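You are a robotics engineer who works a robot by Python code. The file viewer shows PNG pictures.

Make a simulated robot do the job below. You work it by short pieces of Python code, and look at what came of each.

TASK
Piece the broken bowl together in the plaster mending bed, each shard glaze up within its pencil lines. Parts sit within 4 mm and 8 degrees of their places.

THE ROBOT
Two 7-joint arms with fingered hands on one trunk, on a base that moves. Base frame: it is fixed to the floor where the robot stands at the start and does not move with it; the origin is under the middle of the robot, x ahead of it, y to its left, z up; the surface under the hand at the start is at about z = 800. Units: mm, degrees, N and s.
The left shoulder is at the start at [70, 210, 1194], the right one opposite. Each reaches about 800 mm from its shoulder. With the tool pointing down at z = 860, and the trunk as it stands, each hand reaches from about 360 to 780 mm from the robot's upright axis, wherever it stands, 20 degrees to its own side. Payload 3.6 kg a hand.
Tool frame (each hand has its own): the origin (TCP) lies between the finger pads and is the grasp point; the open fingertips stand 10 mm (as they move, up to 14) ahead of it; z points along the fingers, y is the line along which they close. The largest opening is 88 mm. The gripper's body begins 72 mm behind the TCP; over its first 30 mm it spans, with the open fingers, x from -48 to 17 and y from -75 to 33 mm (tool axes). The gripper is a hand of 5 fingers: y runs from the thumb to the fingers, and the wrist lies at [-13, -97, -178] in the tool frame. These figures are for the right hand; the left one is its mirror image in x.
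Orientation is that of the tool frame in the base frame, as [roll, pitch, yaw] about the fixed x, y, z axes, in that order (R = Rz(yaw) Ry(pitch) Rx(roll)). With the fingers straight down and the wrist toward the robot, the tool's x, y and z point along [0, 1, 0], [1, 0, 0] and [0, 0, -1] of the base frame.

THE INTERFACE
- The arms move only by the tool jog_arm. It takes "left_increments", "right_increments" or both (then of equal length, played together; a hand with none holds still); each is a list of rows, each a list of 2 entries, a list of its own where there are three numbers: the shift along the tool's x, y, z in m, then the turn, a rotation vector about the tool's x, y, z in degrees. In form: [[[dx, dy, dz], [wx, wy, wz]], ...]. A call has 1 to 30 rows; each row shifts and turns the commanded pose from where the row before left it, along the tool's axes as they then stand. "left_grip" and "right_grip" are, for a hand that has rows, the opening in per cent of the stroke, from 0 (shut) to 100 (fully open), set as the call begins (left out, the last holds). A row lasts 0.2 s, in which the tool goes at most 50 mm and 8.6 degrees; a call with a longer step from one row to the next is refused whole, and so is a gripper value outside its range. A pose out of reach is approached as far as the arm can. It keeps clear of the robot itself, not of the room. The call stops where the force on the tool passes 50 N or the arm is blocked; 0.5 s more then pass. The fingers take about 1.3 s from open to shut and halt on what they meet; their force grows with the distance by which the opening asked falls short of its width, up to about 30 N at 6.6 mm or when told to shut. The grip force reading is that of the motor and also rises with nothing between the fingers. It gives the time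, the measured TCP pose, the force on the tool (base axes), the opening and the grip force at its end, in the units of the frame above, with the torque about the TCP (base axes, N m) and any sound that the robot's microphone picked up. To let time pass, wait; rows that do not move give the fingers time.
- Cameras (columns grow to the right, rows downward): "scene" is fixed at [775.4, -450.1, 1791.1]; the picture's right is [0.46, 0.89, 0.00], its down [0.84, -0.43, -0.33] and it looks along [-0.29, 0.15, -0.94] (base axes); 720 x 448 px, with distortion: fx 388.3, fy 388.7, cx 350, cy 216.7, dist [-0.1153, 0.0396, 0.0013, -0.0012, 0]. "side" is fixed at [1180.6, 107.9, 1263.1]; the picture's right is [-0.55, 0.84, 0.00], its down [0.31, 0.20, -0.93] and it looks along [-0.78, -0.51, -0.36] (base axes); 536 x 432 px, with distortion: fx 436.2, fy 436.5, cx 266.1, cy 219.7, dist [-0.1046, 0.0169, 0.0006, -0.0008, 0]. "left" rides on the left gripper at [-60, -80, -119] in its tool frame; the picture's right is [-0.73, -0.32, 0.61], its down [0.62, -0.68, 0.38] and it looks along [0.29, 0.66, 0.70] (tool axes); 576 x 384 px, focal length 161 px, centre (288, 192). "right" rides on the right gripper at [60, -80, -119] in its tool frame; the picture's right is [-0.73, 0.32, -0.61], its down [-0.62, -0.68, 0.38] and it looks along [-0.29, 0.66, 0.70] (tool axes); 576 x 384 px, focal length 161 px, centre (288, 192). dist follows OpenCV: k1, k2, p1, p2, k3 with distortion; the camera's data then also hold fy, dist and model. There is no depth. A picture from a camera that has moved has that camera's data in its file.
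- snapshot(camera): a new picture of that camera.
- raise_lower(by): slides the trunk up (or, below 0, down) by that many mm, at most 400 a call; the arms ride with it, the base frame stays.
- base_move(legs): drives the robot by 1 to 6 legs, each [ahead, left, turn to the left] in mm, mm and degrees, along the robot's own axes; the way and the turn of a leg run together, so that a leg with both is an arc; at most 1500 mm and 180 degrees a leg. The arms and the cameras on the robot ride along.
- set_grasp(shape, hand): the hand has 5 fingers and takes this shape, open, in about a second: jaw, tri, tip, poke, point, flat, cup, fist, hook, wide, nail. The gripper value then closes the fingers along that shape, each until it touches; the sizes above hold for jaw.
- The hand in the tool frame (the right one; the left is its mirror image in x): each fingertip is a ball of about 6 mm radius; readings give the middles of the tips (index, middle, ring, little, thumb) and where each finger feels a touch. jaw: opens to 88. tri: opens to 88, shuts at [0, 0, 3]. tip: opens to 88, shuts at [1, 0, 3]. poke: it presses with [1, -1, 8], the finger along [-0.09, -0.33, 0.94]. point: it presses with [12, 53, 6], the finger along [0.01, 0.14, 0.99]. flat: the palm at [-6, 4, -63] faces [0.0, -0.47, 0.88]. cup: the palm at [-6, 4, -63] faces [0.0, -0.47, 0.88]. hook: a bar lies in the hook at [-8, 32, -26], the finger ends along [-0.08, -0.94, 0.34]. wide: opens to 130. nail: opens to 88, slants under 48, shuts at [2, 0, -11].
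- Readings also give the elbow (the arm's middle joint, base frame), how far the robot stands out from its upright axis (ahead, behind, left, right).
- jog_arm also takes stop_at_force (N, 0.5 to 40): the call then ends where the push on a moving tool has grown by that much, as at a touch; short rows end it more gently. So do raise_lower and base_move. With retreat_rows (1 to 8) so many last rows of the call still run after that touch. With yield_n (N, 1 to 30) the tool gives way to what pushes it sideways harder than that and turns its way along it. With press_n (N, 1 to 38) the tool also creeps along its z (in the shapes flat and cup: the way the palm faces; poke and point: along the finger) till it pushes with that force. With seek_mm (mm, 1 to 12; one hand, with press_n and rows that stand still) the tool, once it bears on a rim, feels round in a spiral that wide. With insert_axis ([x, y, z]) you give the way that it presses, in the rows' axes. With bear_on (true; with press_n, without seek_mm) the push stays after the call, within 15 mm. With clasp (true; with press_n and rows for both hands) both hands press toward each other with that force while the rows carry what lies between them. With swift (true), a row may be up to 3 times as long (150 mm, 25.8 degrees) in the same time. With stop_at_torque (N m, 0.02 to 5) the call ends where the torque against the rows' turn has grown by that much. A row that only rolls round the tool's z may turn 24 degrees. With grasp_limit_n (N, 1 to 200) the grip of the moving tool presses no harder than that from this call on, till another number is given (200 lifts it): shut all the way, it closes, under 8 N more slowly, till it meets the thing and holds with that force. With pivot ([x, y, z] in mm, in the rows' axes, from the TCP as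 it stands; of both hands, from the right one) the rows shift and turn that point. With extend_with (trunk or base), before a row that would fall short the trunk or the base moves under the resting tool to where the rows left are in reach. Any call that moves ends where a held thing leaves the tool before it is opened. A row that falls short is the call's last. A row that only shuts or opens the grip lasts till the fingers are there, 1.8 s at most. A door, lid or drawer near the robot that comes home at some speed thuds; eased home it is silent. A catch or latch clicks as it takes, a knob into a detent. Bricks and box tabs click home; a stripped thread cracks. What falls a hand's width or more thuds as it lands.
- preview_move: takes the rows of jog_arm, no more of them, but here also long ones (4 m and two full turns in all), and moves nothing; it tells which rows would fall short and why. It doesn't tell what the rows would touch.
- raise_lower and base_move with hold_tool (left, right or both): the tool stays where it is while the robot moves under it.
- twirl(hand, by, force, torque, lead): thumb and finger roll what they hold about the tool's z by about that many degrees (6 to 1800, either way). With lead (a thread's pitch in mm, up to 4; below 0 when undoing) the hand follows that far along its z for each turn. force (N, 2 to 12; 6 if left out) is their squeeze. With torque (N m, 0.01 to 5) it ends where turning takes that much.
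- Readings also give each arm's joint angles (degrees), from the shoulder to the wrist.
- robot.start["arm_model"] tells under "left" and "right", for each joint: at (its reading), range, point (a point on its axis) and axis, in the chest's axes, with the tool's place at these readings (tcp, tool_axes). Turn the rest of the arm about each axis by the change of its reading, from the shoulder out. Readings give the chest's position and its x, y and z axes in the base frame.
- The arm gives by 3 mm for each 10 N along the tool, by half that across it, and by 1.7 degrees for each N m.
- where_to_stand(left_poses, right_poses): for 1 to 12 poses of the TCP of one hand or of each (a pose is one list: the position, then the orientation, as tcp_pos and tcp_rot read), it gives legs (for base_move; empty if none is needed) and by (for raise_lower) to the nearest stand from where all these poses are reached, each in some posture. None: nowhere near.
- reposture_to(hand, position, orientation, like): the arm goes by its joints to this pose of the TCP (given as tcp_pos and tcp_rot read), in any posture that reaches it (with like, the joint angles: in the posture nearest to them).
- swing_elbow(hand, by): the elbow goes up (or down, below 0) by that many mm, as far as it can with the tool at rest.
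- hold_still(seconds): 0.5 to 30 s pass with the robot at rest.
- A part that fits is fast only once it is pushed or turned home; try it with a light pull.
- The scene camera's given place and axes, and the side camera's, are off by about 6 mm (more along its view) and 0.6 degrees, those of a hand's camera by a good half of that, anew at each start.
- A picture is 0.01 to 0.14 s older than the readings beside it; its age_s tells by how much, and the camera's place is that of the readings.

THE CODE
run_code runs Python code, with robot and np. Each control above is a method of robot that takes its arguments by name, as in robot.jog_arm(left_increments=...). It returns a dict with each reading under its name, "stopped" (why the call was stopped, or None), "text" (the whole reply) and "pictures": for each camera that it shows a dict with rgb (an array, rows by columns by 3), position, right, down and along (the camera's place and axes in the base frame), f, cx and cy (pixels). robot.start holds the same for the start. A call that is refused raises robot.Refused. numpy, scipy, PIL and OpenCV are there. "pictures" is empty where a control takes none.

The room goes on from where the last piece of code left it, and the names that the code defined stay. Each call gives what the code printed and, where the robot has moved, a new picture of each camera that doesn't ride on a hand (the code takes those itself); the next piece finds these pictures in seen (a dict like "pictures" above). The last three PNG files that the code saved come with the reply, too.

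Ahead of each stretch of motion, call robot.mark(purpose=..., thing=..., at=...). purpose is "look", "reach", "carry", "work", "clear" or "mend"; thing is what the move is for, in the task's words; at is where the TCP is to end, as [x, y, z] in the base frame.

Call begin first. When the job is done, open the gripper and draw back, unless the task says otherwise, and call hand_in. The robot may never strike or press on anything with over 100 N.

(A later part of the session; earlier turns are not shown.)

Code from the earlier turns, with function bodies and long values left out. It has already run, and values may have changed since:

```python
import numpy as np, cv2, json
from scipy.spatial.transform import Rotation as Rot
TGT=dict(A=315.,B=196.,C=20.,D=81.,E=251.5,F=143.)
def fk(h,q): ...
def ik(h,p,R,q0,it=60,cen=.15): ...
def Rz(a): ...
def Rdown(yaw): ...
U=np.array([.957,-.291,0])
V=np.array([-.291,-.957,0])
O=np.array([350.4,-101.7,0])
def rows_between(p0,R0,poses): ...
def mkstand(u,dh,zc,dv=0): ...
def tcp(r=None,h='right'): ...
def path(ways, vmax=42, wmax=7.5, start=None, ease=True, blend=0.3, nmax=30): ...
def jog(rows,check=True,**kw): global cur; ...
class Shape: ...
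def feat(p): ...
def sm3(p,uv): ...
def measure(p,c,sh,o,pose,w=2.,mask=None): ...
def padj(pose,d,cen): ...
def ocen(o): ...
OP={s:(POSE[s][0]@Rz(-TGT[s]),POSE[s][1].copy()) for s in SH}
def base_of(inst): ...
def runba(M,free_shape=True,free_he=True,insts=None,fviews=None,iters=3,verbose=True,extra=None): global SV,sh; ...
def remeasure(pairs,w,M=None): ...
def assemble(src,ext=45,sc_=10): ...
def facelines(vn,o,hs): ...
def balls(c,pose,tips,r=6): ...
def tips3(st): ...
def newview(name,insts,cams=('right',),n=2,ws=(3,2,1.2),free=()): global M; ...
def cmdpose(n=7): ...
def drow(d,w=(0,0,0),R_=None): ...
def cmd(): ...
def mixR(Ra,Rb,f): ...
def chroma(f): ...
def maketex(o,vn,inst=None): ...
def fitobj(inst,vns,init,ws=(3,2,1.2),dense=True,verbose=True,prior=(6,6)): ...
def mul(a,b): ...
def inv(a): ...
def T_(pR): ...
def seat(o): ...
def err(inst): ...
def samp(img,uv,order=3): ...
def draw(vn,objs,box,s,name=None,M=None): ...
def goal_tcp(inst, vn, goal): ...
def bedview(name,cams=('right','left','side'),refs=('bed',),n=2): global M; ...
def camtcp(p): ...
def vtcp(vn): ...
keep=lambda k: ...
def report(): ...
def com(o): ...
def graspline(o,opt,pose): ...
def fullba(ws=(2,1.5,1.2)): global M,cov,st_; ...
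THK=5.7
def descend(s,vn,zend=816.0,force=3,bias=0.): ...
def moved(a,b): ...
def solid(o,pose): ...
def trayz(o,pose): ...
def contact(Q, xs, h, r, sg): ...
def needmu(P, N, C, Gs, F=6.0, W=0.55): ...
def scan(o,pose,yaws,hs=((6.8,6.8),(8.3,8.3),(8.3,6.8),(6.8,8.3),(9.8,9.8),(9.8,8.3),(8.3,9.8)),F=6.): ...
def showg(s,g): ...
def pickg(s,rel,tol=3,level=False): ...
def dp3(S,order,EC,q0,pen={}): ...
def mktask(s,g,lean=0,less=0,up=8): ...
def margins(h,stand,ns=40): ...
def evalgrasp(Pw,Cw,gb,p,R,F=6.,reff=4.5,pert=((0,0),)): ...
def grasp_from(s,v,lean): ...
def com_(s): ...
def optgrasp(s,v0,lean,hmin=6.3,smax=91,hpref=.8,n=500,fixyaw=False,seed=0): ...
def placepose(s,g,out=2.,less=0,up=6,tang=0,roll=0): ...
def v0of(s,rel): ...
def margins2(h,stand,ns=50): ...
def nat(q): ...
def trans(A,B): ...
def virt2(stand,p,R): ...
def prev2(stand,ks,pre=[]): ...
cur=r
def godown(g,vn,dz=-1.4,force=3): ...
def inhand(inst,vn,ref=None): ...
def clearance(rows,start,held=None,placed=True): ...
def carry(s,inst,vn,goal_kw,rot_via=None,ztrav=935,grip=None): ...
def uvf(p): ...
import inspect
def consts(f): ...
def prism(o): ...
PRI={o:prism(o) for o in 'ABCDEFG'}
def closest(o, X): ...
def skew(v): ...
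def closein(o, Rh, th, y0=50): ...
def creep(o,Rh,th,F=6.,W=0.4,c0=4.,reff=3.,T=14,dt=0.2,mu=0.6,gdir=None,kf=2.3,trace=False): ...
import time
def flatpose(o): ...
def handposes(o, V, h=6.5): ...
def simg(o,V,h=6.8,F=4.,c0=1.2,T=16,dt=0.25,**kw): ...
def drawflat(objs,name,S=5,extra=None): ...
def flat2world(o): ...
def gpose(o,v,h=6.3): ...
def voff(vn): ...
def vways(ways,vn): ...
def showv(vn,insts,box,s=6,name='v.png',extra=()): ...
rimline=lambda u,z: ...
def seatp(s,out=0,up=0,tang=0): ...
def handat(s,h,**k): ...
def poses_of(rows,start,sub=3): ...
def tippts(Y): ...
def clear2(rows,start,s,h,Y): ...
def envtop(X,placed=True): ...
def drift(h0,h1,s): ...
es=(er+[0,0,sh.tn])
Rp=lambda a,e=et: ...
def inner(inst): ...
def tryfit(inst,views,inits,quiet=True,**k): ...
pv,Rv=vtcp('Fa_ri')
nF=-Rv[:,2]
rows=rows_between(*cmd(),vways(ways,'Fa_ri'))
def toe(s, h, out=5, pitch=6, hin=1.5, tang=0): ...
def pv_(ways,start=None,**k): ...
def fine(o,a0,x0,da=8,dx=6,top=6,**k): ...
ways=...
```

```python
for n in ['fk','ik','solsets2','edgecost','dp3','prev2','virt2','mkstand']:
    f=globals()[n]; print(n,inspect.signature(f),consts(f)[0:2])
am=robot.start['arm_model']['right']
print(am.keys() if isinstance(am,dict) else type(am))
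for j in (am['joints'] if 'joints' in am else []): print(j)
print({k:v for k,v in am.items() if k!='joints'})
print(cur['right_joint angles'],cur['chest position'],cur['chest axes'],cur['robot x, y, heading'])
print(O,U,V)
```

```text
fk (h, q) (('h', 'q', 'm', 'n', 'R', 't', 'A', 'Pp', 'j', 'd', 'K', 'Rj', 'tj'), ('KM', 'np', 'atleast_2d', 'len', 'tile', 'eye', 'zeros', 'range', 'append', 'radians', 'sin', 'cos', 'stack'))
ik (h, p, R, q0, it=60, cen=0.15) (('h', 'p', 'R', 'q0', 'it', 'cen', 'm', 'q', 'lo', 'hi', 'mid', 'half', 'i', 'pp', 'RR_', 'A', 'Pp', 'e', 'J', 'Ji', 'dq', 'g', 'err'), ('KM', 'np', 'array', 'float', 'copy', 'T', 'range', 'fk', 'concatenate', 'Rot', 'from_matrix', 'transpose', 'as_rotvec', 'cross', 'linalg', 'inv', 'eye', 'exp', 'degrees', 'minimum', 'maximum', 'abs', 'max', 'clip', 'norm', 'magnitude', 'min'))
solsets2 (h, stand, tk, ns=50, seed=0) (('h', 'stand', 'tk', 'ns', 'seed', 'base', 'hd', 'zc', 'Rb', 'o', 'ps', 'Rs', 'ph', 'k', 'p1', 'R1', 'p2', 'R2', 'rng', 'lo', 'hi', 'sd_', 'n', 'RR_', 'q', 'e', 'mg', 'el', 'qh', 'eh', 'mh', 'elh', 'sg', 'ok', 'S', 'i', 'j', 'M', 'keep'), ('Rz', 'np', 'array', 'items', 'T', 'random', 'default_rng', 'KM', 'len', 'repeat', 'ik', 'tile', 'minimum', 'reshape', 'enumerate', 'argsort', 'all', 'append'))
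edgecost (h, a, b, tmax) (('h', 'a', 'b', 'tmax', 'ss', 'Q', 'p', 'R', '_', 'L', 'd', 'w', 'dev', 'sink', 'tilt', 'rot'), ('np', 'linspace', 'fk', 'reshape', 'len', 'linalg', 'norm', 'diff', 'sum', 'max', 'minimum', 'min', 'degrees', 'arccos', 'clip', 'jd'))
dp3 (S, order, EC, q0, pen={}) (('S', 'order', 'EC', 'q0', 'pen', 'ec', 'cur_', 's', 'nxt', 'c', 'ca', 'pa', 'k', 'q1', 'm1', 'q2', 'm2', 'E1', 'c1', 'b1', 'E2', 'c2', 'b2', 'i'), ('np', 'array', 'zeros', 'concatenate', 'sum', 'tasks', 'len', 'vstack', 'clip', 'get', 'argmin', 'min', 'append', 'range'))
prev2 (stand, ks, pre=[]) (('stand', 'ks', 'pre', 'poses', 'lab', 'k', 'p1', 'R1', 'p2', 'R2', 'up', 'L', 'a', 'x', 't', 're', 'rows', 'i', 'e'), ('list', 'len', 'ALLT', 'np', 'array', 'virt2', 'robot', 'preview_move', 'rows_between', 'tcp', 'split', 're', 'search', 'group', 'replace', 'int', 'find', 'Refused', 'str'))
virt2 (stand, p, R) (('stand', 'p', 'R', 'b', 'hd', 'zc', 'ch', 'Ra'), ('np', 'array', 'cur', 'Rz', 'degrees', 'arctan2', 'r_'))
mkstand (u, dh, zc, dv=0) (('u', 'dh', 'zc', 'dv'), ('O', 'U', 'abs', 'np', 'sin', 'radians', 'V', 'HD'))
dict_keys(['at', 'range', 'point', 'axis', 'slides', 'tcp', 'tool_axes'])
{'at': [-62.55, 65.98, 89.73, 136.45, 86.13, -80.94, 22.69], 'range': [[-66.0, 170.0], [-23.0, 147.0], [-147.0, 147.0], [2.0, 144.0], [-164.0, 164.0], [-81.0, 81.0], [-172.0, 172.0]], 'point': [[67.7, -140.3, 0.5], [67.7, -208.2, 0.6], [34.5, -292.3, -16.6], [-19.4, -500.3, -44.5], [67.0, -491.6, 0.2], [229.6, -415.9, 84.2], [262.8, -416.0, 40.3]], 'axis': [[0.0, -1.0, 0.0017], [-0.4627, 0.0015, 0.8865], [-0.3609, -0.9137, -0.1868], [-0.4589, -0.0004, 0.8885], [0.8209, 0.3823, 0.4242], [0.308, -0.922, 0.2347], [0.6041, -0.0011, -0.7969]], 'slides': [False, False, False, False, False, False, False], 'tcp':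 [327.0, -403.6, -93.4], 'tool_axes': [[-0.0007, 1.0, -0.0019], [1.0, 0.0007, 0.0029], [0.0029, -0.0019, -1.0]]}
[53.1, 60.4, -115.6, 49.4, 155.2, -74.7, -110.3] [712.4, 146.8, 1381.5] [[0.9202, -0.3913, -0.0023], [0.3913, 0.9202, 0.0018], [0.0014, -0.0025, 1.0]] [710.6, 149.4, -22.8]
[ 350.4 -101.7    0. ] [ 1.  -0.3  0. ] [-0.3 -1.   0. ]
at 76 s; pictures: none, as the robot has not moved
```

```python
LO,HI=np.array(am['range']).T
def tochest(stand,p,R):
    b,hd,zc=stand; Rb=Rz(hd); return Rb.T@(np.asarray(p)-np.r_[b[:2],zc]),Rb.T@R
CURST=lambda:(np.array(cur['chest position'][:2]),float(np.degrees(np.arctan2(cur['chest axes'][0][1],cur['chest axes'][0][0]))),cur['chest position'][2])
print(CURST(), mkstand(200,68,1350))
q=np.array(cur['right_joint angles']); out=fk('right',q); print(out[0],tochest(CURST(),*tcp())[0])
o_=ik('right',out[0],out[1],q[None]+5); print([getattr(x,'shape',x) for x in o_], o_[0],o_[1])
OPTS={'C-':('C',[-93,-3,0,0]),'C+':('C',[94,1,0,0]),'B-':('B',[-95,2,0,0]),'B+':('B',[90,-2,0,0]),'E-':('E',[-100,2,0,0]),'E+':('E',[85,0,0,0]),
 'D110':('D',[110,-3,0,0]),'D-60':('D',[-60,0,0,0]),'A-112':('A',[-112,3,0,0]),'A120':('A',[120,6,0,0]),'A60':('A',[60,-2,0,0]),'A100':('A',[100,8,0,0]),'A-90':('A',[-92,-6,0,0])}
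def optways(k):
    o,v=OPTS[k]; g=gpose(o,v); pl=toe(o,g['hand'],pitch=8)
    return [(g['p']+[0,0,50],g['R']),(g['p'],g['R']),(g['p']+[0,0,30],g['R']),(np.r_[(pl[0]+g['p'])[:2]/2,900],mixR(g['R'],pl[1],.5)),(pl[0]+[0,0,45],pl[1]),pl]
OW={k:optways(k) for k in OPTS}
def dense(ways,step=40,dang=12):
    out=[ways[0]]
    for (a,Ra),(b,Rb) in zip(ways[:-1],ways[1:]):
        n=int(max(1,np.ceil(np.linalg.norm(b-a)/step),np.ceil(np.degrees(Rot.from_matrix(Ra.T@Rb).magnitude())/dang)))
        out+=[(a+(b-a)*f,mixR(Ra,Rb,f)) for f in np.arange(1,n+1)/n]
    return out
rng=np.random.default_rng(0); Q0=LO+(HI-LO)*rng.random((40,7))
def track(stand,ways,q0=None):
    D=dense(ways); q=Q0.copy() if q0 is None else np.atleast_2d(q0).astype(float); n=len(q); worst=np.zeros(n); mg=np.full(n,999.); qs=None
    for i,(p,R) in enumerate(D):
        pc,Rc=tochest(stand,p,R); r=ik('right',np.tile(pc,(n,1)),np.tile(Rc,(n,1,1)),q,it=(60 if i==0 and q0 is None else 10))
        if i>0: worst=np.maximum(worst,100*(np.abs(r[0]-q).max(1)>45))
        q=r[0]; worst=np.maximum(worst,r[1]); mg=np.minimum(mg,np.minimum(q-LO,HI-q).min(1))
        if i==0: qs=q.copy()
    return worst,mg,qs,q
t0=time.time()
for k in OPTS:
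    w,mg,qs,qe=track(CURST(),OW[k]); ok=w<1.5
    if ok.any():
        seen_=[]
        for i in np.argsort(-(mg*ok)):
            if not ok[i] or any(np.abs(qs[i]-s_).max()<60 for s_ in seen_): continue
            seen_.append(qs[i]); print(k,'margin %.0f'%mg[i],qs[i].round(),qe[i].round())
    else: print(k,'none',w.min().round(1))
print(time.time()-t0)
```

```text
(array([712.4, 146.8]), -23.03682984938392, 1381.5) (array([651.9, 202. ,   0. ]), np.float64(-38.913217710273756), 1350)
[[ 283.2 -437.7 -487.2]] [ 282.3 -438.6 -490.6]
[(1, 7), (1,), (1,), (1, 3)] [[  40.2   61.8  -89.9   49.4  139.6  -78.3 -104.5]] [0.]
C- margin 2 [129. 110. 110.  71.  48.  60. -29.] [168. 114. 138.  90. 131.  27.   1.]
C+ none 77.0
B- none 75.2
B+ margin 6 [-40.  -2.  87.  74.  71. -47. -52.] [ -3.  -7.  36.  93. -51. -61.  16.]
E- margin 8 [-30.  -0.  63.  96.  -6. -62.  62.] [  44.   -9.   87.   60. -100.  -65.  161.]
E+ none 18.8
D110 margin 6 [  26.   32.  117.   51.  104.   53. -111.] [  69.    6.  134.   58.   53.   75. -100.]
D110 margin 5 [ 25.  32. 116.  51. -74. -54.  69.] [  68.    6.  132.   58. -124.  -76.   79.]
D-60 none 95.0
A-112 none 16.8
A120 none 174.0
A60 none 134.8
A100 none 168.7
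A-90 margin 5 [-22.  26.  90.  50.  -7. -51.  54.] [ -1.  -8.  36.  89. -46. -46. 110.]
A-90 margin 1 [  -4.   73. -119.   50.   -1.    0. -119.] [  52.   58. -116.   89.   17.  -75. -154.]
A-90 margin 0 [  -3.   30.  120.   50.  150.   45. -150.] [  3. -13.  44.  89. 132.  41. -76.]
3.876540184020996
at 76 s; pictures: none, as the robot has not moved
```

```python
def yawof(R): return np.degrees(np.arctan2(R[1,1],R[0,1]))
def transit(a,b,long=False,n=2,z=915):
    (p,R),(p2,R2)=a,b
    y1,y2=yawof(R),yawof(R2); d=(y2-y1+180)%360-180
    if long: d-=360*np.sign(d)
    T1=Rdown(y1).T@R; T2=Rdown(y2).T@R2; W=[(p+[0,0,35],R)]
    for f in np.arange(1,n+1)/(n+1):
        W.append((np.r_[(p+(p2-p)*f)[:2],z],Rdown(y1+d*f)@mixR(T1,T2,min(1,1.3*f))))
    return W,d
def chain(seq,stand=None,start=None,show=True):
    st=cmd() if start is None else start; W=[]; last=st; lab=[]
    for k,lg in seq:
        T_w,d=transit(last,OW[k][0],long=lg); W+=T_w; lab+=[k+':t']*len(T_w)
        ww=[OW[k][i] for i in (0,1,3,4,5)]; W+=ww; lab+=[k+':'+x for x in ('hov','pick','mid','over','place')]; last=OW[k][-1]
    if stand is not None: W=[virt2(stand,p,R) for p,R in W]
    try: t=pv_(W,start=cmd())
    except robot.Refused as e: t='REF '+str(e)[:80]
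    import re
    m=re.search(r'row ([\d, ]+)\(',t)
    if m: t=str([lab[int(i)-1] for i in m.group(1).replace(' ','').split(',') if i])+' '+t[m.end():m.end()+90]
    if show: print(seq,t)
    return t
for k in OPTS:
    for lg in (0,1): chain([(k,lg)])
```

```text
[('C-', 0)] ['C-:t', 'C-:hov', 'C-:pick', 'C-:mid', 'C-:over', 'C-:place'] row 3: joint 3, 5 at its end (1 is at the shoulder); short by 82.0 mm and 9.0 degrees; ano
[('C-', 1)] ['C-:t', 'C-:hov', 'C-:pick', 'C-:mid'] row 3: joint 3, 6 at its end (1 is at the shoulder); short by 87.0 mm and 71.0 degrees; an
[('C+', 0)] ['C+:mid', 'C+:over', 'C+:place'] row 6: joint 3, 7 at its end (1 is at the shoulder); short by 69.0 mm and 14.0 degrees; an
[('C+', 1)] ['C+:t', 'C+:hov', 'C+:pick', 'C+:mid', 'C+:over', 'C+:place'] row 2: joint 5 at its end (1 is at the shoulder); short by 75.0 mm and 35.0 degrees; anoth
[('B-', 0)] ['B-:t', 'B-:hov', 'B-:pick', 'B-:mid', 'B-:over', 'B-:place'] row 3: joint 5, 7 at its end (1 is at the shoulder); short by 22.0 mm and 3.0 degrees; the
[('B-', 1)] ['B-:hov', 'B-:pick', 'B-:mid', 'B-:over', 'B-:place'] row 4: joint 3, 6 at its end (1 is at the shoulder); short by 21.0 mm and 14.0 degrees; th
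[('B+', 0)] ['B+:t'] row 2: joint 5 at its end (1 is at the shoulder); short by 62.0 mm and 20.0 degrees; anoth
[('B+', 1)] ['B+:mid', 'B+:over', 'B+:place'] row 6: joint 3, 7 at its end (1 is at the shoulder); short by 100.0 mm and 9.0 degrees; an
[('E-', 0)] ['E-:hov'] row 4: joint 7 at its end (1 is at the shoulder); short by 94.0 mm and 47.0 degrees; anoth
[('E-', 1)] every row is in reach
[('E+', 0)] ['E+:t', 'E+:pick'] row 3: joint 5 at its end (1 is at the shoulder); short by 54.0 mm and 7.0 degrees; anothe
[('E+', 1)] ['E+:t', 'E+:hov', 'E+:pick', 'E+:mid', 'E+:over', 'E+:place'] row 3: joint 3, 7 at its end (1 is at the shoulder); short by 46.0 mm and 55.0 degrees; an
[('D110', 0)] ['D110:t', 'D110:hov', 'D110:pick', 'D110:mid', 'D110:over', 'D110:place'] row 3: joint 7 at its end (1 is at the shoulder); short by 37.0 mm and 13.0 degrees; anoth
[('D110', 1)] every row is in reach
[('D-60', 0)] ['D-60:hov', 'D-60:pick', 'D-60:mid'] row 4: joint 5, 6 at its end (1 is at the shoulder); short by 104.0 mm and 12.0 degrees; a
[('D-60', 1)] ['D-60:t', 'D-60:hov', 'D-60:pick', 'D-60:mid'] row 3: joint 3, 7 at its end (1 is at the shoulder); short by 70.0 mm and 59.0 degrees; an
[('A-112', 0)] ['A-112:t', 'A-112:hov', 'A-112:pick', 'A-112:mid'] row 3: joint 7 at its end (1 is at the shoulder); short by 64.0 mm and 18.0 degrees; anoth
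[('A-112', 1)] ['A-112:pick'] row 5: the arm is stretched; short by 18.0 mm and 0.0 degrees; another posture of the arm 
[('A120', 0)] ['A120:t', 'A120:hov', 'A120:pick', 'A120:mid'] row 3: joint 5, 6 at its end (1 is at the shoulder); short by 38.0 mm and 3.0 degrees; ano
[('A120', 1)] ['A120:hov', 'A120:pick', 'A120:mid', 'A120:over'] row 4: joint 3, 6 at its end (1 is at the shoulder); short by 99.0 mm and 66.0 degrees; an
[('A60', 0)] ['A60:hov', 'A60:pick', 'A60:mid'] row 4: joint 5, 6 at its end (1 is at the shoulder); short by 160.0 mm and 19.0 degrees; a
[('A60', 1)] ['A60:hov', 'A60:pick', 'A60:mid', 'A60:over', 'A60:place'] row 4: the arm is stretched; short by 70.0 mm and 40.0 degrees; another posture of the arm
[('A100', 0)] ['A100:t', 'A100:hov', 'A100:pick', 'A100:mid'] row 3: joint 5, 6 at its end (1 is at the shoulder); short by 20.0 mm and 2.0 degrees; ano
[('A100', 1)] ['A100:hov', 'A100:pick', 'A100:mid', 'A100:over', 'A100:place'] row 4: the arm is stretched; short by 102.0 mm and 67.0 degrees; another posture of the ar
[('A-90', 0)] ['A-90:t', 'A-90:hov', 'A-90:pick', 'A-90:mid'] row 3: joint 7 at its end (1 is at the shoulder); short by 65.0 mm and 20.0 degrees; anoth
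[('A-90', 1)] every row is in reach
at 76 s; pictures: scene, side
```

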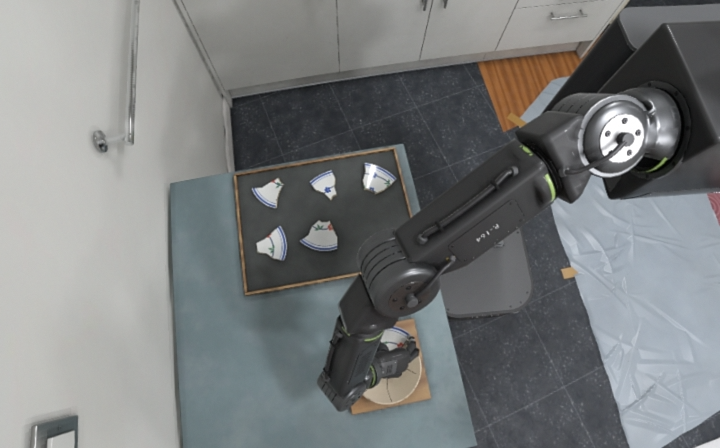

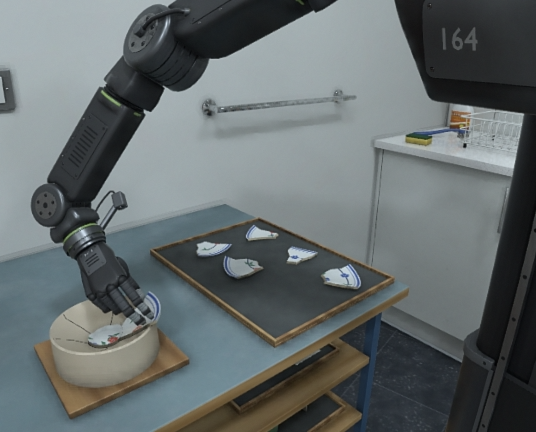

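```python
from scipy.ndimage import uniform_filter, maximum_filter
RES={}
for o in 'AD':
    for a0 in ([-112,118,62,-60,95,-92] if o=='A' else [112,-105,-60,57,135,-135,-85,90]):
        ya=np.arange(a0-12,a0+12.1,2.); xo=np.arange(-12,12.1,1.)
        Vf=np.array([[a,x,0,0] for a in ya for x in xo])
        r=simg(o,Vf,h=7.0,F=3,c0=2.5,mu=0.9,T=14,dt=0.5)
        m=np.maximum(r['mu0'],r['mu6']); m=np.where(r['tl']<6.5,1.0,m).reshape(len(ya),len(xo))
        mm=uniform_filter(m,3,mode='nearest')+0.01*np.linalg.norm(r['turn'],axis=1).reshape(m.shape)+5*(r['span'].reshape(m.shape)>95)
        mm[[0,-1]]=9; mm[:,[0,-1]]=9
        i=np.argmin(mm); RES[(o,a0)]=Vf[i]
        print(o,Vf[i,:2],'avg %.2f'%mm.flat[i],'tl',r['tl'][i],'mu0 %.2f mu6 %.2f'%(r['mu0'][i],r['mu6'][i]),'span %.0f'%r['span'][i],'H',r['H0'][i],'shift6',r['shift'][i],'turn6',r['turn'][i])
```

```text
A [-120.   -4.] avg 0.69 tl 14.0 mu0 0.40 mu6 0.63 span 88 H [1.6 1.4 2.8] shift6 [-1.   5.5  0.1] turn6 [ 2.6 -2.5 -0.1]
A [124.   7.] avg 0.68 tl 10.0 mu0 0.50 mu6 0.63 span 88 H [0.  1.6 2.8] shift6 [1.5 5.7 0.3] turn6 [3.2 3.8 0.9]
A [62. -3.] avg 0.54 tl 9.5 mu0 0.38 mu6 0.42 span 84 H [ 3.8 -1.1  1.6] shift6 [ 0.8 -5.1  1.2] turn6 [-2.3 -3.6  1.2]
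A [-68.   8.] avg 0.76 tl 7.5 mu0 0.48 mu6 0.60 span 86 H [-0.8  4.4  2.8] shift6 [ 0.9 -4.   2.2] turn6 [-3.1  5.6  1.2]
A [97. 11.] avg 0.59 tl 11.5 mu0 0.50 mu6 0.44 span 59 H [0.2 2.5 1.7] shift6 [-1.2  1.6  2.2] turn6 [-0.9  5.7 -2.1]
A [-90.  -5.] avg 0.82 tl 8.0 mu0 0.77 mu6 0.73 span 67 H [4.6 1.6 2.7] shift6 [1.8 0.2 1.7] turn6 [-1.4 -2.   2.2]
D [122.   5.] avg 0.67 tl 12.5 mu0 0.42 mu6 0.66 span 89 H [1.2 3.5 2.9] shift6 [1.  5.5 0.1] turn6 [2.8 2.4 0.9]
D [-115.   -3.] avg 0.77 tl 9.5 mu0 0.73 mu6 0.71 span 94 H [5.4 3.  4.1] shift6 [-0.5  4.6  0. ] turn6 [ 2.8  0.1 -1.7]
D [-60.   1.] avg 0.62 tl 8.5 mu0 0.51 mu6 0.51 span 89 H [-0.7  4.4  3.5] shift6 [ 0.7 -5.5  1.6] turn6 [-3.   5.6  0.3]
D [59. 10.] avg 0.68 tl 8.0 mu0 0.50 mu6 0.60 span 88 H [7.1 2.  1.3] shift6 [ 0.5 -5.9  0.1] turn6 [-2.5 -6.2  1.9]
D [135.  -1.] avg 0.62 tl 14.0 mu0 0.51 mu6 0.58 span 84 H [ 1.2  3.3 -2. ] shift6 [1.9 7.9 0.4] turn6 [1.6 1.  1.5]
D [-135.    1.] avg 0.61 tl 14.0 mu0 0.50 mu6 0.56 span 84 H [ 4.   1.2 -2.2] shift6 [-1.9  8.1  0.6] turn6 [ 1.2 -1.1 -1.6]
D [-75.   1.] avg 0.70 tl 10.5 mu0 0.64 mu6 0.50 span 91 H [4.3 5.7 4.6] shift6 [ 1.6 -3.   1.7] turn6 [-2.   2.4  0.7]
D [100.   0.] avg 0.74 tl 14.0 mu0 0.70 mu6 0.73 span 89 H [3.9 5.9 5.8] shift6 [-1.8  2.   1.4] turn6 [-0.2  1.1 -1.2]
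at 76 s; pictures: none, as the robot has not moved
```

```python
fine('B',90,-3,top=8)
gB=gpose('B',[90,-3,0,0]); print(gB['p'],gB['Y'],yawof(gB['R']))
def pvrows(rows):
    return robot.preview_move(right_increments=rows)['text'].split('right fingertips')[0].strip()
p,R=cmd(); ph=gB['p']+[0,0,16]
for zs in (915,950):
  for f1,f2 in [(0.33,0.67),(0.15,0.55),(0.5,0.85),(0.6,0.95),(0.05,0.4)]:
    y1=yawof(R); d=(yawof(gB['R'])-y1+180)%360-180; T1=Rdown(y1).T@R
    W=[(p+[0,0,25],R)]+[(np.r_[(p+(ph-p)*f)[:2],zs],Rdown(y1+d*g_)@mixR(T1,np.eye(3),min(1,2*f))) for f,g_ in ((0.33,f1),(0.7,f2))]+[(ph+[0,0,35],gB['R']),(ph,gB['R'])]
    rows=path(W,start=cmd(),vmax=44,wmax=8.3,blend=0.5)
    print(zs,f1,f2,len(rows),pvrows(rows)[:150])
```

```text
B [88. -5.] tl 21.5 mu0 0.18 mu6 0.19 span 76 H [2.3 1.9 2.7] shift6 [-0.6 -0.4  0.9] turn6 [-0.5 -1.8 -0.1]
B [86. -4.] tl 21.5 mu0 0.21 mu6 0.20 span 76 H [2.3 1.8 2.7] shift6 [-0.5 -0.7  0.8] turn6 [-0.6 -1.3  0.2]
B [88. -6.] tl 21.0 mu0 0.18 mu6 0.15 span 76 H [2.3 1.8 2.6] shift6 [-0.6 -0.4  0.9] turn6 [-0.6 -2.  -0.2]
B [86. -5.] tl 21.5 mu0 0.21 mu6 0.17 span 76 H [2.3 1.8 2.7] shift6 [-0.5 -0.7  0.9] turn6 [-0.6 -1.6  0.2]
B [88. -7.] tl 21.0 mu0 0.19 mu6 0.15 span 76 H [2.3 1.8 2.6] shift6 [-0.6 -0.4  1. ] turn6 [-0.6 -2.4 -0.1]
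B [90. -6.] tl 21.5 mu0 0.21 mu6 0.19 span 76 H [2.4 1.9 2.6] shift6 [-0.7 -0.   1. ] turn6 [-0.5 -2.4 -0.4]
B [86. -6.] tl 21.0 mu0 0.22 mu6 0.17 span 76 H [2.2 1.8 2.7] shift6 [-0.5 -0.7  0.9] turn6 [-0.6 -2.1  0.2]
B [88. -8.] tl 21.0 mu0 0.20 mu6 0.15 span 76 H [2.2 1.8 2.6] shift6 [-0.6 -0.4  1.1] turn6 [-0.6 -2.8 -0.1]
[ 358.9 -327.3  817.9] [ 36.2  37.9 -37.1] -86.00558103005697
915 0.33 0.67 20 right hand would fall short: row 5 (row 5: joint 5 at its end (1 is at the shoulder); short by 21.0 mm and 7.0 degrees; another posture of the arm rea
915 0.15 0.55 20 right hand would fall short: row 4 (row 4: joint 5 at its end (1 is at the shoulder); short by 28.0 mm and 6.0 degrees; another posture of the arm rea
915 0.5 0.85 20 every row is in reach
915 0.6 0.95 22 right hand would fall short: row 6 (row 6: joint 5 at its end (1 is at the shoulder); short by 11.0 mm and 6.0 degrees; another posture of the arm rea
915 0.05 0.4 21 right hand would fall short: row 5, 6, 7, 8, 9, 10, 11, 12, 13, 14, 15, 16, 17, 18, 19, 20, 21 (row 5: joint 3, 5 at its end (1 is at the shoulder); s
950 0.33 0.67 20 right hand would fall short: row 13, 14, 15, 16, 17, 18, 19, 20 (row 13: joint 2, 3, 5 at its end (1 is at the shoulder); short by 10.0 mm and 3.0 deg
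950 0.15 0.55 20 right hand would fall short: row 13, 14, 15, 16, 17, 18, 19, 20 (row 13: joint 2, 3, 5 at its end (1 is at the shoulder); short by 21.0 mm and 8.0 deg
950 0.5 0.85 20 right hand would fall short: row 5 (row 5: joint 5 at its end (1 is at the shoulder); short by 10.0 mm and 4.0 degrees; another posture of the arm rea
950 0.6 0.95 22 every row is in reach
950 0.05 0.4 22 right hand would fall short: row 14, 15, 16, 17, 18, 19, 20, 21, 22 (row 14: joint 2, 3 at its end (1 is at the shoulder); short by 13.0 mm and 7.0 de
at 76 s; pictures: scene, side
```

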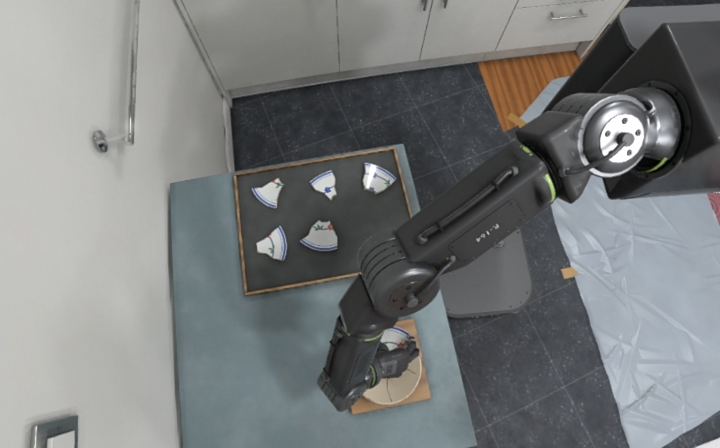

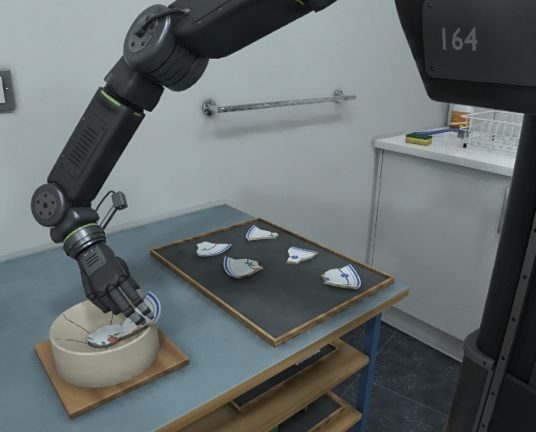

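```python
def fkw(Q,stand=None):
    b,hd,zc=CURST() if stand is None else stand; Rb=Rz(hd); o=fk('right',np.atleast_2d(Q))
    return o[0]@Rb.T+np.r_[b[:2],zc], Rb@o[1], o[3]
def sols(p,R,stand=None,n=150,cen=0.02):
    pc,Rc=tochest(CURST() if stand is None else stand,p,R); q0=LO+(HI-LO)*np.random.default_rng(1).random((n,7))
    r=ik('right',np.tile(pc,(n,1)),np.tile(Rc,(n,1,1)),q0,it=80,cen=cen); q=r[0][r[1]<0.5]
    keep=[]
    for x in q[np.argsort(-np.minimum(q-LO,HI-q).min(1))]:
        if all(np.abs(x-y).max()>12 for y in keep): keep.append(x)
    return np.array(keep)
def jpath(qa,qb,stand=None,show=False):
    Q=qa+(qb-qa)*np.linspace(0,1,21)[:,None]; P,Rr,_=fkw(Q,stand); L=np.linalg.norm(np.diff(P,axis=0),axis=1).sum()
    d=P[-1]-P[0]; dev=np.linalg.norm(np.cross(P-P[0],d/np.linalg.norm(d)),axis=1).max(); tilt=np.degrees(np.arccos(-Rr[:,2,2]))
    if show: print(np.c_[P,tilt,[yawof(x) for x in Rr]][::2])
    return L,dev,P[:,2].min(),P[:,2].max(),tilt.max()
qa=np.array(cur['right_joint angles'])
S_=sols(gB['p']+[0,0,50],gB['R'])
for q in S_:
    w,mg,qs,qe=track(CURST(),OW['B+'],q0=q)
    print(q.round(),'path',np.array(jpath(qa,q)).round(),'carry',w.round(1),mg.round())
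```

```text
[119. 113. 123.  74. 120.  57.  29.] path [2932.  988.  868. 1840.  165.] carry [159.4] [0.]
[-44.  -2.  81.  74.  75. -43. -50.] path [1043.  209.  794.  894.   41.] carry [0.] [7.]
[-27.  -0. 106.  74.  58. -60. -59.] path [1165.  154.  839.  946.   37.] carry [0.] [3.]
code106:13: RuntimeWarning: invalid value encountered in arccos
  d=P[-1]-P[0]; dev=np.linalg.norm(np.cross(P-P[0],d/np.linalg.norm(d)),axis=1).max(); tilt=np.degrees(np.arccos(-Rr[:,2,2]))
[ -33.   -2.   98.   74. -116.   54.  124.] path [1190.  172.  814.  913.   nan] carry [83.] [0.]
[ 126.  112.  114.   74.  -58.  -60. -150.] path [2459.  869.  868. 1677.  106.] carry [558.4] [0.]
[ -46.   -1.   79.   74. -103.   42.  130.] path [1009.  147.  770.  894.   33.] carry [86.9] [0.]
[128. 111. 111.  74. 123.  61.  31.] path [2917.  988.  868. 1841.  165.] carry [159.4] [0.]
[ 134.  111.  101.   74.  -54.  -63. -147.] path [2433.  867.  868. 1675.  105.] carry [558.4] [0.]
[-45.  69. -81.  74. 126.  63.  33.] path [557. 137. 742. 894.  46.] carry [180.3] [0.]
[136. 111.  98.  74. 127.  63.  33.] path [2907.  991.  868. 1843.  166.] carry [159.4] [0.]
[ -40.   69.  -87.   74.  -52.  -64. -146.] path [601. 140. 851. 894.  57.] carry [503.1] [0.]
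[-36.  69. -93.  74. 129.  66.  35.] path [553. 134. 744. 894.  nan] carry [183.5] [0.]
[149. 111.  80.  74. 131.  67.  36.] path [2894.  995.  868. 1846.  166.] carry [159.4] [0.]
[ -30.   69. -101.   74.  -48.  -67. -143.] path [611. 150. 857. 894.  60.] carry [505.7] [0.]
[ -28.   69. -105.   74.  133.   68.   37.] path [550. 132. 745. 894.  nan] carry [186.5] [0.]
[-18.   3. 120.  74.  47. -68. -67.] path [1235.  139.  861.  996.   35.] carry [1.7] [0.]
[ -20.   68. -116.   74.  -44.  -70. -140.] path [621. 158. 861. 902.  nan] carry [507.1] [0.]
[-60.   4.  58.  74.  97. -26. -48.] path [937. 255. 757. 894.  44.] carry [0.] [9.]
at 76 s; pictures: none, as the robot has not moved
```

```python
OPTS['B+']=('B',[89,-4,0,0]); OW['B+']=optways('B+'); gB=gpose(*OPTS['B+'])
pl=toe('B',gB['hand'],out=6,pitch=10); tail=OW['B+'][1:4]+[(pl[0]+[0,0,45],pl[1]),pl]
ph=gB['p']+[0,0,15]; good=[]
for zs in (925,940,955):
  for f1,f2 in [(0.45,0.8),(0.5,0.85),(0.55,0.9),(0.6,0.95),(0.5,0.95),(0.4,0.9)]:
   for tf in (2,3):
    y1=yawof(R); d=(yawof(gB['R'])-y1+180)%360-180; T1=Rdown(y1).T@R
    W=[(p+[0,0,25],R)]+[(np.r_[(p+(ph-p)*f)[:2],z_],Rdown(y1+d*g_)@mixR(T1,np.eye(3),min(1,tf*f))) for f,g_,z_ in ((0.33,f1,zs),(0.7,f2,zs-25))]+[(ph+[0,0,30],gB['R']),(ph,gB['R'])]
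    rows=path(W,start=cmd(),vmax=44,wmax=8.3,blend=0.5)
    t=pvrows(rows+rows_between(ph,gB['R'],tail))
    print(zs,f1,f2,tf,len(rows),t[:130])
    if 'every' in t: good.append((zs,f1,f2,tf,rows))
```

```text
925 0.45 0.8 2 19 right hand would fall short: row 5 (row 5: joint 5 at its end (1 is at the shoulder); short by 11.0 mm and 4.0 degrees; another po
925 0.45 0.8 3 20 right hand would fall short: row 5 (row 5: joint 5 at its end (1 is at the shoulder); short by 7.0 mm and 3.0 degrees; another pos
925 0.5 0.85 2 20 right hand would fall short: row 5 (row 5: joint 5 at its end (1 is at the shoulder); short by 4.0 mm and 2.0 degrees; another pos
925 0.5 0.85 3 20 right hand would fall short: row 5 (row 5: joint 5 at its end (1 is at the shoulder); short by 5.0 mm and 2.0 degrees; another pos
925 0.55 0.9 2 21 right hand would fall short: row 5 (row 5: joint 5 at its end (1 is at the shoulder); short by 5.0 mm and 2.0 degrees; another pos
925 0.55 0.9 3 21 every row is in reach
925 0.6 0.95 2 22 right hand would fall short: row 6 (row 6: joint 5 at its end (1 is at the shoulder); short by 11.0 mm and 6.0 degrees; another po
925 0.6 0.95 3 22 right hand would fall short: row 6 (row 6: joint 5 at its end (1 is at the shoulder); short by 12.0 mm and 7.0 degrees; another po
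925 0.5 0.95 2 22 right hand would fall short: row 5 (row 5: joint 5 at its end (1 is at the shoulder); short by 5.0 mm and 2.0 degrees; another pos
925 0.5 0.95 3 22 right hand would fall short: row 5 (row 5: joint 5 at its end (1 is at the shoulder); short by 4.0 mm and 2.0 degrees; another pos
925 0.4 0.9 2 21 right hand would fall short: row 5 (row 5: joint 5 at its end (1 is at the shoulder); short by 17.0 mm and 7.0 degrees; another po
925 0.4 0.9 3 21 right hand would fall short: row 6, 7, 8, 9, 10, 11, 12, 13, 14, 15, 16, 17, 18, 19, 20, 21, 22, 23, 24, 25, 26 (row 6: joint 3, 5
940 0.45 0.8 2 20 right hand would fall short: row 5 (row 5: joint 5 at its end (1 is at the shoulder); short by 8.0 mm and 3.0 degrees; another pos
940 0.45 0.8 3 20 right hand would fall short: row 13, 14, 15, 16, 17, 18, 19, 20, 21, 22, 23, 24, 25 (row 13: joint 2, 3 at its end (1 is at the sh
940 0.5 0.85 2 20 right hand would fall short: row 5 (row 5: joint 5 at its end (1 is at the shoulder); short by 9.0 mm and 4.0 degrees; another pos
940 0.5 0.85 3 20 right hand would fall short: row 13, 14, 15, 16, 17, 18, 19, 20, 21, 22, 23, 24, 25 (row 13: joint 2, 3 at its end (1 is at the sh
940 0.55 0.9 2 21 right hand would fall short: row 5 (row 5: joint 5 at its end (1 is at the shoulder); short by 3.0 mm and 2.0 degrees; another pos
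940 0.55 0.9 3 21 right hand would fall short: row 11, 14, 15, 16, 17, 18, 19, 20, 21, 22, 23, 24, 25, 26 (row 11: joint 3, 5 at its end (1 is at th
940 0.6 0.95 2 22 right hand would fall short: row 5 (row 5: joint 5 at its end (1 is at the shoulder); short by 4.0 mm and 2.0 degrees; another pos
940 0.6 0.95 3 22 right hand would fall short: row 11, 14, 15, 16, 17, 18, 19, 20, 21, 22, 23, 24, 25, 26, 27 (row 11: joint 3, 5 at its end (1 is a
940 0.5 0.95 2 22 right hand would fall short: row 5 (row 5: joint 5 at its end (1 is at the shoulder); short by 6.0 mm and 3.0 degrees; another pos
940 0.5 0.95 3 22 right hand would fall short: row 14, 15, 16, 17, 18, 19, 20, 21, 22, 23, 24, 25, 26, 27 (row 14: joint 2, 3 at its end (1 is at th
940 0.4 0.9 2 21 right hand would fall short: row 5 (row 5: joint 5 at its end (1 is at the shoulder); short by 17.0 mm and 6.0 degrees; another po
940 0.4 0.9 3 21 right hand would fall short: row 13, 14, 15, 16, 17, 18, 19, 20, 21, 22, 23, 24, 25, 26 (row 13: joint 2, 3 at its end (1 is at th
955 0.45 0.8 2 20 right hand would fall short: row 5 (row 5: joint 5 at its end (1 is at the shoulder); short by 8.0 mm and 4.0 degrees; another pos
955 0.45 0.8 3 20 right hand would fall short: row 14, 15, 16, 17, 18, 19, 20, 21, 22, 23, 24, 25 (row 14: joint 2, 3, 5 at its end (1 is at the sho
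955 0.5 0.85 2 20 right hand would fall short: row 5 (row 5: joint 5 at its end (1 is at the shoulder); short by 9.0 mm and 4.0 degrees; another pos
955 0.5 0.85 3 21 right hand would fall short: row 15, 16, 17, 18, 19, 20, 21, 22, 23, 24, 25, 26 (row 15: joint 2, 3, 5 at its end (1 is at the sho
955 0.55 0.9 2 21 right hand would fall short: row 5 (row 5: joint 5 at its end (1 is at the shoulder); short by 4.0 mm and 2.0 degrees; another pos
955 0.55 0.9 3 21 right hand would fall short: row 15, 16, 17, 18, 19, 20, 21, 22, 23, 24, 25, 26 (row 15: joint 2, 3, 5 at its end (1 is at the sho
955 0.6 0.95 2 22 every row is in reach
955 0.6 0.95 3 22 right hand would fall short: row 14, 15, 16, 17, 18, 19, 20, 21, 22, 23, 24, 25, 26, 27 (row 14: joint 3, 5 at its end (1 is at th
955 0.5 0.95 2 22 right hand would fall short: row 5 (row 5: joint 5 at its end (1 is at the shoulder); short by 5.0 mm and 2.0 degrees; another pos
955 0.5 0.95 3 22 right hand would fall short: row 14, 15, 16, 17, 18, 19, 20, 21, 22, 23, 24, 25, 26, 27 (row 14: joint 3, 5 at its end (1 is at th
955 0.4 0.9 2 21 right hand would fall short: row 15, 16, 17, 18, 19, 20, 21, 22, 23, 24, 25, 26 (row 15: joint 2, 3 at its end (1 is at the should
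955 0.4 0.9 3 21 right hand would fall short: row 14, 15, 16, 17, 18, 19, 20, 21, 22, 23, 24, 25, 26 (row 14: joint 2, 3, 5 at its end (1 is at the
at 76 s; pictures: scene, side
```

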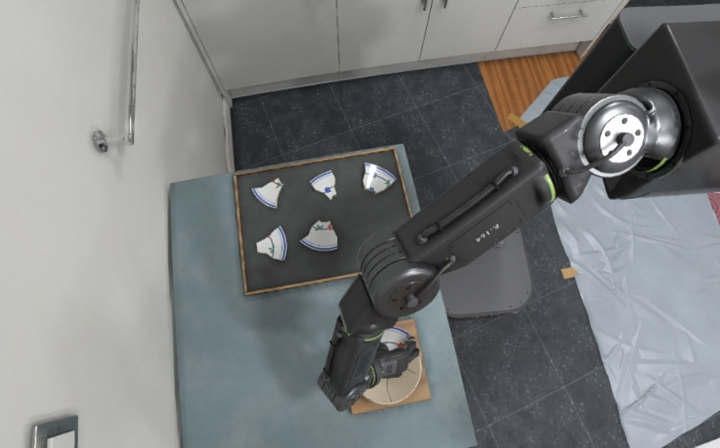

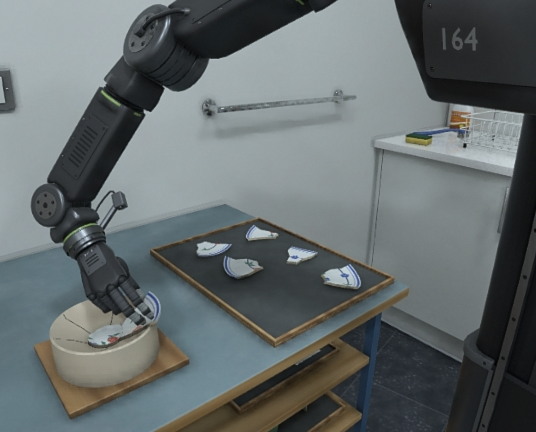

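```python
def selfmotion(q,stand=None,step=3,n=150):
    o=fk('right',q); pc,Rc=o[0],o[1]; res=[]
    for sg in (1,-1):
        x=q.copy(); prev=None; tr=[]
        for i in range(n):
            pp,RR_,A,Pp=fk('right',x); A=np.array(A).reshape(7,3) if not isinstance(A,np.ndarray) else A.reshape(7,3); Pp=np.array(Pp).reshape(7,3)
            J=np.vstack([np.cross(A,pp[0]-Pp).T/300,A.T]); nv=np.linalg.svd(J)[2][-1]
            nv*=np.sign(nv@prev) if prev is not None else sg*np.sign(nv[2]); prev=nv
            y=x+step*nv
            for k in range(3):
                pp,RR_,A,Pp=fk('right',y); A=np.array(A).reshape(7,3); Pp=np.array(Pp).reshape(7,3)
                J=np.vstack([np.cross(A,pp[0]-Pp).T/300,A.T]); e=np.r_[(pc[0]-pp[0])/300,Rot.from_matrix(Rc[0]@RR_[0].T).as_rotvec()]
                y=y+np.degrees(np.linalg.pinv(J)@e)
            if (y<LO-0.5).any() or (y>HI+0.5).any(): break
            x=y; tr.append(x)
        res.append(np.array(tr).reshape(-1,7))
    return np.vstack([res[1][::-1],q[None],res[0]])
def elbow(q): 
    b,hd,zc=CURST(); Pp=np.array(fk('right',q)[3]).reshape(7,3); return Rz(hd)@Pp[3]+np.r_[b[:2],zc]
sm=selfmotion(qa); print(sm[::max(1,len(sm)//8)].round(), sm[-1].round())
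for f,yw in [(0.0,54),(0.15,30),(0.3,0),(0.45,-30),(0.6,-60),(0.8,-86)]:
    P=np.r_[(p+(ph-p)*f)[:2],925]; S_=sols(P,Rdown(yw),n=120); comps=[]
    for q in S_:
        if any(np.abs(c-q).max(1).min()<6 for c in comps): continue
        comps.append(selfmotion(q))
    print('--',f,yw)
    for c in comps: print('   ',c[0].round(),'->',c[-1].round(),len(c),'elbow z',elbow(c[0])[2].round(),elbow(c[-1])[2].round())
```

```text
[[  59.   58. -129.   49.  164.  -73. -114.]
 [  56.   60. -122.   49.  160.  -74. -112.]
 [  53.   60. -116.   49.  155.  -75. -110.]
 [  50.   61. -109.   49.  151.  -76. -109.]
 [  46.   62. -102.   49.  147.  -76. -107.]
 [  43.   62.  -95.   49.  143.  -78. -105.]
 [  39.   62.  -88.   49.  138.  -79. -104.]
 [  36.   62.  -81.   49.  134.  -80. -103.]
 [  32.   61.  -74.   49.  130.  -81. -102.]] [  32.   61.  -74.   49.  130.  -81. -102.]
-- 0.0 54
    [  86.   82. -146.   86.  -19.   40.   48.] -> [-25.  48.  17.  86. -90.  80.  80.] 83 elbow z 1354.0 1189.0
    [  87.   82. -147.   86.  162.  -40. -132.] -> [ -24.   47.   18.   86.   89.  -81. -100.] 84 elbow z 1355.0 1186.0
    [ 80.  23. 140.  86.  90.  81.  -9.] -> [ 86.  30. 147.  86.  81.  71.  -9.] 7 elbow z 1314.0 1342.0
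    [ 80.  22. 139.  86. -89. -81. 171.] -> [ 86.  29. 146.  86. -99. -72. 171.] 7 elbow z 1312.0 1340.0
    [ 169.   98.  143.   86.  137.  -47. -116.] -> [ 167.   98.  146.   86.  136.  -47. -116.] 2 elbow z 1321.0 1319.0
    [169.  98. 143.  86. -43.  46.  64.] -> [166.  98. 147.  86. -44.  47.  65.] 3 elbow z 1321.0 1318.0
-- 0.15 30
    [  85.   98. -147.   94.  -14.   29.   51.] -> [-65. 108. -22.  94.  49.  38.   5.] 74 elbow z 1361.0 1392.0
    [-66.  65.  22.  94. -54.  40.  79.] -> [-36.  31.  39.  94. -98.  80.  90.] 27 elbow z 1308.0 1164.0
    [ -66.   65.   22.   94.  126.  -40. -101.] -> [-35.  30.  40.  94.  81. -81. -90.] 28 elbow z 1308.0 1159.0
    [169.  85. 119.  94.  14.  29.  29.] -> [135.  81. 147.  94.  28.  31.  19.] 17 elbow z 1380.0 1387.0
    [ 163.   85.  124.   94. -164.  -29. -152.] -> [ 136.   82.  147.   94. -152.  -31. -160.] 14 elbow z 1381.0 1386.0
    [ -16.   95.  -57.   94. -164.  -29. -152.] -> [ -61.  105.  -24.   94. -137.  -36. -171.] 24 elbow z 1381.0 1391.0
-- 0.3 0
    [  75.  108. -147.  101.   34.   20.   20.] -> [-65. 105. -38. 101.  85.  49.  -9.] 67 elbow z 1381.0 1388.0
    [169.  82. 100. 101.  73.  37.  -5.] -> [106.  71. 147. 101.  89.  54.  -9.] 29 elbow z 1395.0 1382.0
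    [-66.  36.  37. 101. 102. -41. -76.] -> [-35.  10.  59. 101.  71. -81. -79.] 24 elbow z 1263.0 1130.0
    [-66.  37.  37. 101. -77.  41. 103.] -> [ -36.   11.   59.  101. -109.   80.  101.] 24 elbow z 1266.0 1132.0
    [  75.  109. -147.  101. -148.  -20. -159.] -> [  62.  104. -140.  101. -131.  -24. -172.] 10 elbow z 1380.0 1388.0
    [ 106.  135. -147.  101.  116.  -31.  -83.] -> [ 117.  147. -141.  101.   98.  -45.  -75.] 11 elbow z 1301.0 1249.0
    [ 106.  135. -147.  101.  -63.   30.   97.] -> [ 117.  146. -142.  101.  -81.   45.  105.] 11 elbow z 1303.0 1252.0
-- 0.45 -30
    [  52.  102. -147.  105.   95.   41.  -11.] -> [-64.  99. -46. 105. 106.  60.  -7.] 53 elbow z 1395.0 1376.0
    [170.  84.  86. 105. 102.  52.  -9.] -> [ 98.  77. 147. 105. 109.  65.  -5.] 33 elbow z 1386.0 1366.0
    [-66.  18.  45. 105.  88. -36. -55.] -> [-28.  -4.  78. 105.  61. -80. -69.] 27 elbow z 1247.0 1107.0
    [-66.  17.  45. 105. -92.  37. 125.] -> [ -27.   -4.   79.  105. -120.   81.  110.] 27 elbow z 1245.0 1105.0
    [  52.  102. -147.  105.  -85.  -41.  169.] -> [-49.  97. -60. 105. -76. -57. 172.] 46 elbow z 1395.0 1380.0
    [170.  84.  86. 105. -78. -52. 171.] -> [132.  83. 120. 105. -76. -57. 172.] 18 elbow z 1386.0 1380.0
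    [  97.  144. -147.  105.  120.  -12.  -70.] -> [ 100.  147. -146.  105.  111.  -15.  -64.] 5 elbow z 1327.0 1316.0
-- 0.6 -60
    [  36.   94. -147.  107.  121.   61.    0.] -> [-66.  93. -50. 107. 123.  66.   4.] 48 elbow z 1375.0 1363.0
    [-66.   5.  50. 107.  69. -30. -26.] -> [-14. -10. 100. 107.  48. -80. -61.] 34 elbow z 1239.0 1085.0
    [170.  88.  76. 107. 122.  64.   2.] -> [ 97.  86. 146. 107. 124.  68.   5.] 35 elbow z 1369.0 1360.0
    [ -66.    5.   50.  107. -111.   30.  154.] -> [ -13.  -10.  101.  107. -133.   81.  118.] 35 elbow z 1240.0 1083.0
-- 0.8 -86
    [-66.  -1.  55. 102.  56. -28.   0.] -> [ -3.  -3. 121. 102.  35. -81. -57.] 43 elbow z 1243.0 1075.0
    [169.  93.  68. 102. 135.  69.  23.] -> [ 94.  94. 146. 102. 133.  65.  19.] 37 elbow z 1344.0 1356.0
    [ 169.   93.   68.  102.  -45.  -69. -157.] -> [  94.   95.  146.  102.  -47.  -65. -161.] 37 elbow z 1344.0 1355.0
    [  21.   85. -147.  102.  137.   71.   25.] -> [-65.  87. -56. 102. 134.  67.  21.] 43 elbow z 1336.0 1351.0
    [ -59.   -5.   62.  102. -123.   35.  171.] -> [  -2.   -3.  122.  102. -146.   81.  122.] 38 elbow z 1213.0 1075.0
    [  20.   86. -146.  102.  -44.  -71. -155.] -> [ -65.   87.  -57.  102.  -46.  -67. -159.] 42 elbow z 1336.0 1351.0
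at 76 s; pictures: none, as the robot has not moved
```

```python
for P,yw in [(np.r_[p[:2],925],54),(np.r_[p[:2]+[-30,10],925],56),(np.r_[p[:2]+[-60,10],925],60),(np.r_[p[:2]+[-60,10],925],50),(np.r_[p[:2]+[-120,20],915],65)]:
    w,mg,qs,qe=track(CURST(),[tcp(),(p+[0,0,20],R),(P,Rdown(yw))],q0=qa)
    c=selfmotion(qe[0]); print(P,yw,'arrive',qe[0].round(),elbow(qe[0]).round())
    for x in c[::9]: print('     ',x.round(),elbow(x).round())
    print('     ',c[-1].round(),elbow(c[-1]).round())
```

```text
[ 800.7 -367.6  925. ] 54 arrive [  37.   85.  -90.   86.  148.  -43. -123.] [ 605. -363. 1338.]
      [  87.   82. -147.   86.  162.  -40. -132.] [ 629. -371. 1355.]
      [  70.   84. -128.   86.  155.  -41. -127.] [ 617. -368. 1347.]
      [  53.   85. -108.   86.  151.  -42. -125.] [ 610. -365. 1342.]
      [  35.   85.  -88.   86.  148.  -43. -122.] [ 604. -363. 1338.]
      [  17.   85.  -69.   86.  144.  -44. -120.] [ 599. -360. 1333.]
      [  -1.   84.  -49.   86.  140.  -45. -118.] [ 592. -357. 1326.]
      [ -17.   81.  -29.   86.  134.  -48. -114.] [ 581. -350. 1315.]
      [ -28.   74.  -10.   86.  123.  -54. -108.] [ 563. -335. 1291.]
      [ -30.   63.    4.   86.  107.  -64. -102.] [ 546. -307. 1248.]
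      [ -26.   50.   16.   86.   92.  -78. -100.] [ 547. -270. 1198.]
      [ -24.   47.   18.   86.   89.  -81. -100.] [ 550. -261. 1187.]
[ 770.7 -357.6  925. ] 56 arrive [  35.   88.  -93.   89.  151.  -42. -129.] [ 594. -361. 1349.]
      [  86.   87. -147.   89.  156.  -41. -133.] [ 604. -365. 1356.]
      [  68.   88. -127.   89.  153.  -41. -131.] [ 599. -363. 1353.]
      [  49.   88. -108.   89.  152.  -42. -129.] [ 596. -362. 1351.]
      [  31.   88.  -88.   89.  150.  -42. -128.] [ 593. -361. 1349.]
      [  12.   88.  -69.   89.  149.  -42. -128.] [ 590. -360. 1347.]
      [  -7.   87.  -50.   89.  147.  -43. -126.] [ 587. -358. 1345.]
      [ -25.   86.  -30.   89.  144.  -44. -124.] [ 582. -356. 1341.]
      [ -39.   82.  -10.   89.  136.  -47. -119.] [ 567. -347. 1328.]
      [ -42.   72.    3.   89.  120.  -55. -111.] [ 541. -324. 1293.]
      [ -38.   59.   13.   89.  104.  -68. -105.] [ 524. -289. 1245.]
      [ -32.   47.   21.   89.   91.  -80. -103.] [ 527. -254. 1198.]
[ 740.7 -357.6  925. ] 60 arrive [  34.   90.  -95.   89.  152.  -44. -136.] [ 587. -359. 1356.]
      [  84.   90. -146.   89.  153.  -44. -136.] [ 588. -360. 1357.]
      [  65.   90. -127.   89.  152.  -44. -136.] [ 587. -360. 1357.]
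      [  46.   90. -107.   89.  152.  -44. -136.] [ 587. -359. 1356.]
      [  27.   90.  -88.   89.  152.  -44. -136.] [ 587. -359. 1356.]
      [   8.   90.  -69.   89.  152.  -44. -135.] [ 586. -359. 1356.]
      [ -11.   90.  -50.   89.  152.  -44. -135.] [ 586. -359. 1356.]
      [ -30.   90.  -31.   89.  151.  -44. -135.] [ 586. -359. 1356.]
      [ -48.   89.  -11.   89.  150.  -45. -134.] [ 583. -358. 1354.]
      [ -55.   82.    3.   89.  137.  -49. -126.] [ 558. -344. 1335.]
      [ -50.   70.   10.   89.  119.  -59. -117.] [ 527. -316. 1296.]
      [ -42.   57.   18.   89.  103.  -72. -111.] [ 511. -280. 1247.]
      [ -37.   49.   24.   89.   94.  -81. -110.] [ 513. -254. 1212.]
[ 740.7 -357.6  925. ] 50 arrive [  32.   91.  -96.   90.  161.  -38. -136.] [ 581. -358. 1363.]
      [  86.   93. -147.   90.  157.  -39. -133.] [ 573. -354. 1358.]
      [  67.   92. -129.   90.  159.  -39. -134.] [ 578. -356. 1361.]
      [  47.   91. -110.   90.  160.  -39. -135.] [ 580. -357. 1362.]
      [  28.   91.  -91.   90.  161.  -38. -136.] [ 582. -358. 1363.]
      [   9.   91.  -73.   90.  162.  -38. -137.] [ 584. -359. 1364.]
      [ -11.   92.  -54.   90.  164.  -38. -138.] [ 586. -360. 1365.]
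      [ -19.   92.  -46.   90.  164.  -38. -138.] [ 587. -360. 1366.]
[ 680.7 -347.6  915. ] 65 arrive [  27.   92.  -97.   88.  158.  -44. -150.] [ 578. -357. 1363.]
      [  79.   93. -146.   88.  153.  -46. -147.] [ 568. -352. 1359.]
      [  60.   92. -128.   88.  156.  -45. -149.] [ 574. -354. 1361.]
      [  40.   92. -110.   88.  157.  -45. -150.] [ 577. -356. 1363.]
      [  21.   92.  -91.   88.  159.  -44. -150.] [ 579. -357. 1364.]
      [   1.   92.  -72.   88.  160.  -44. -151.] [ 582. -358. 1365.]
      [ -18.   92.  -53.   88.  161.  -44. -152.] [ 585. -359. 1366.]
      [ -38.   93.  -35.   88.  164.  -44. -154.] [ 590. -361. 1368.]
      [ -40.   93.  -33.   88.  164.  -43. -155.] [ 591. -362. 1368.]
at 76 s; pictures: none, as the robot has not moved
```

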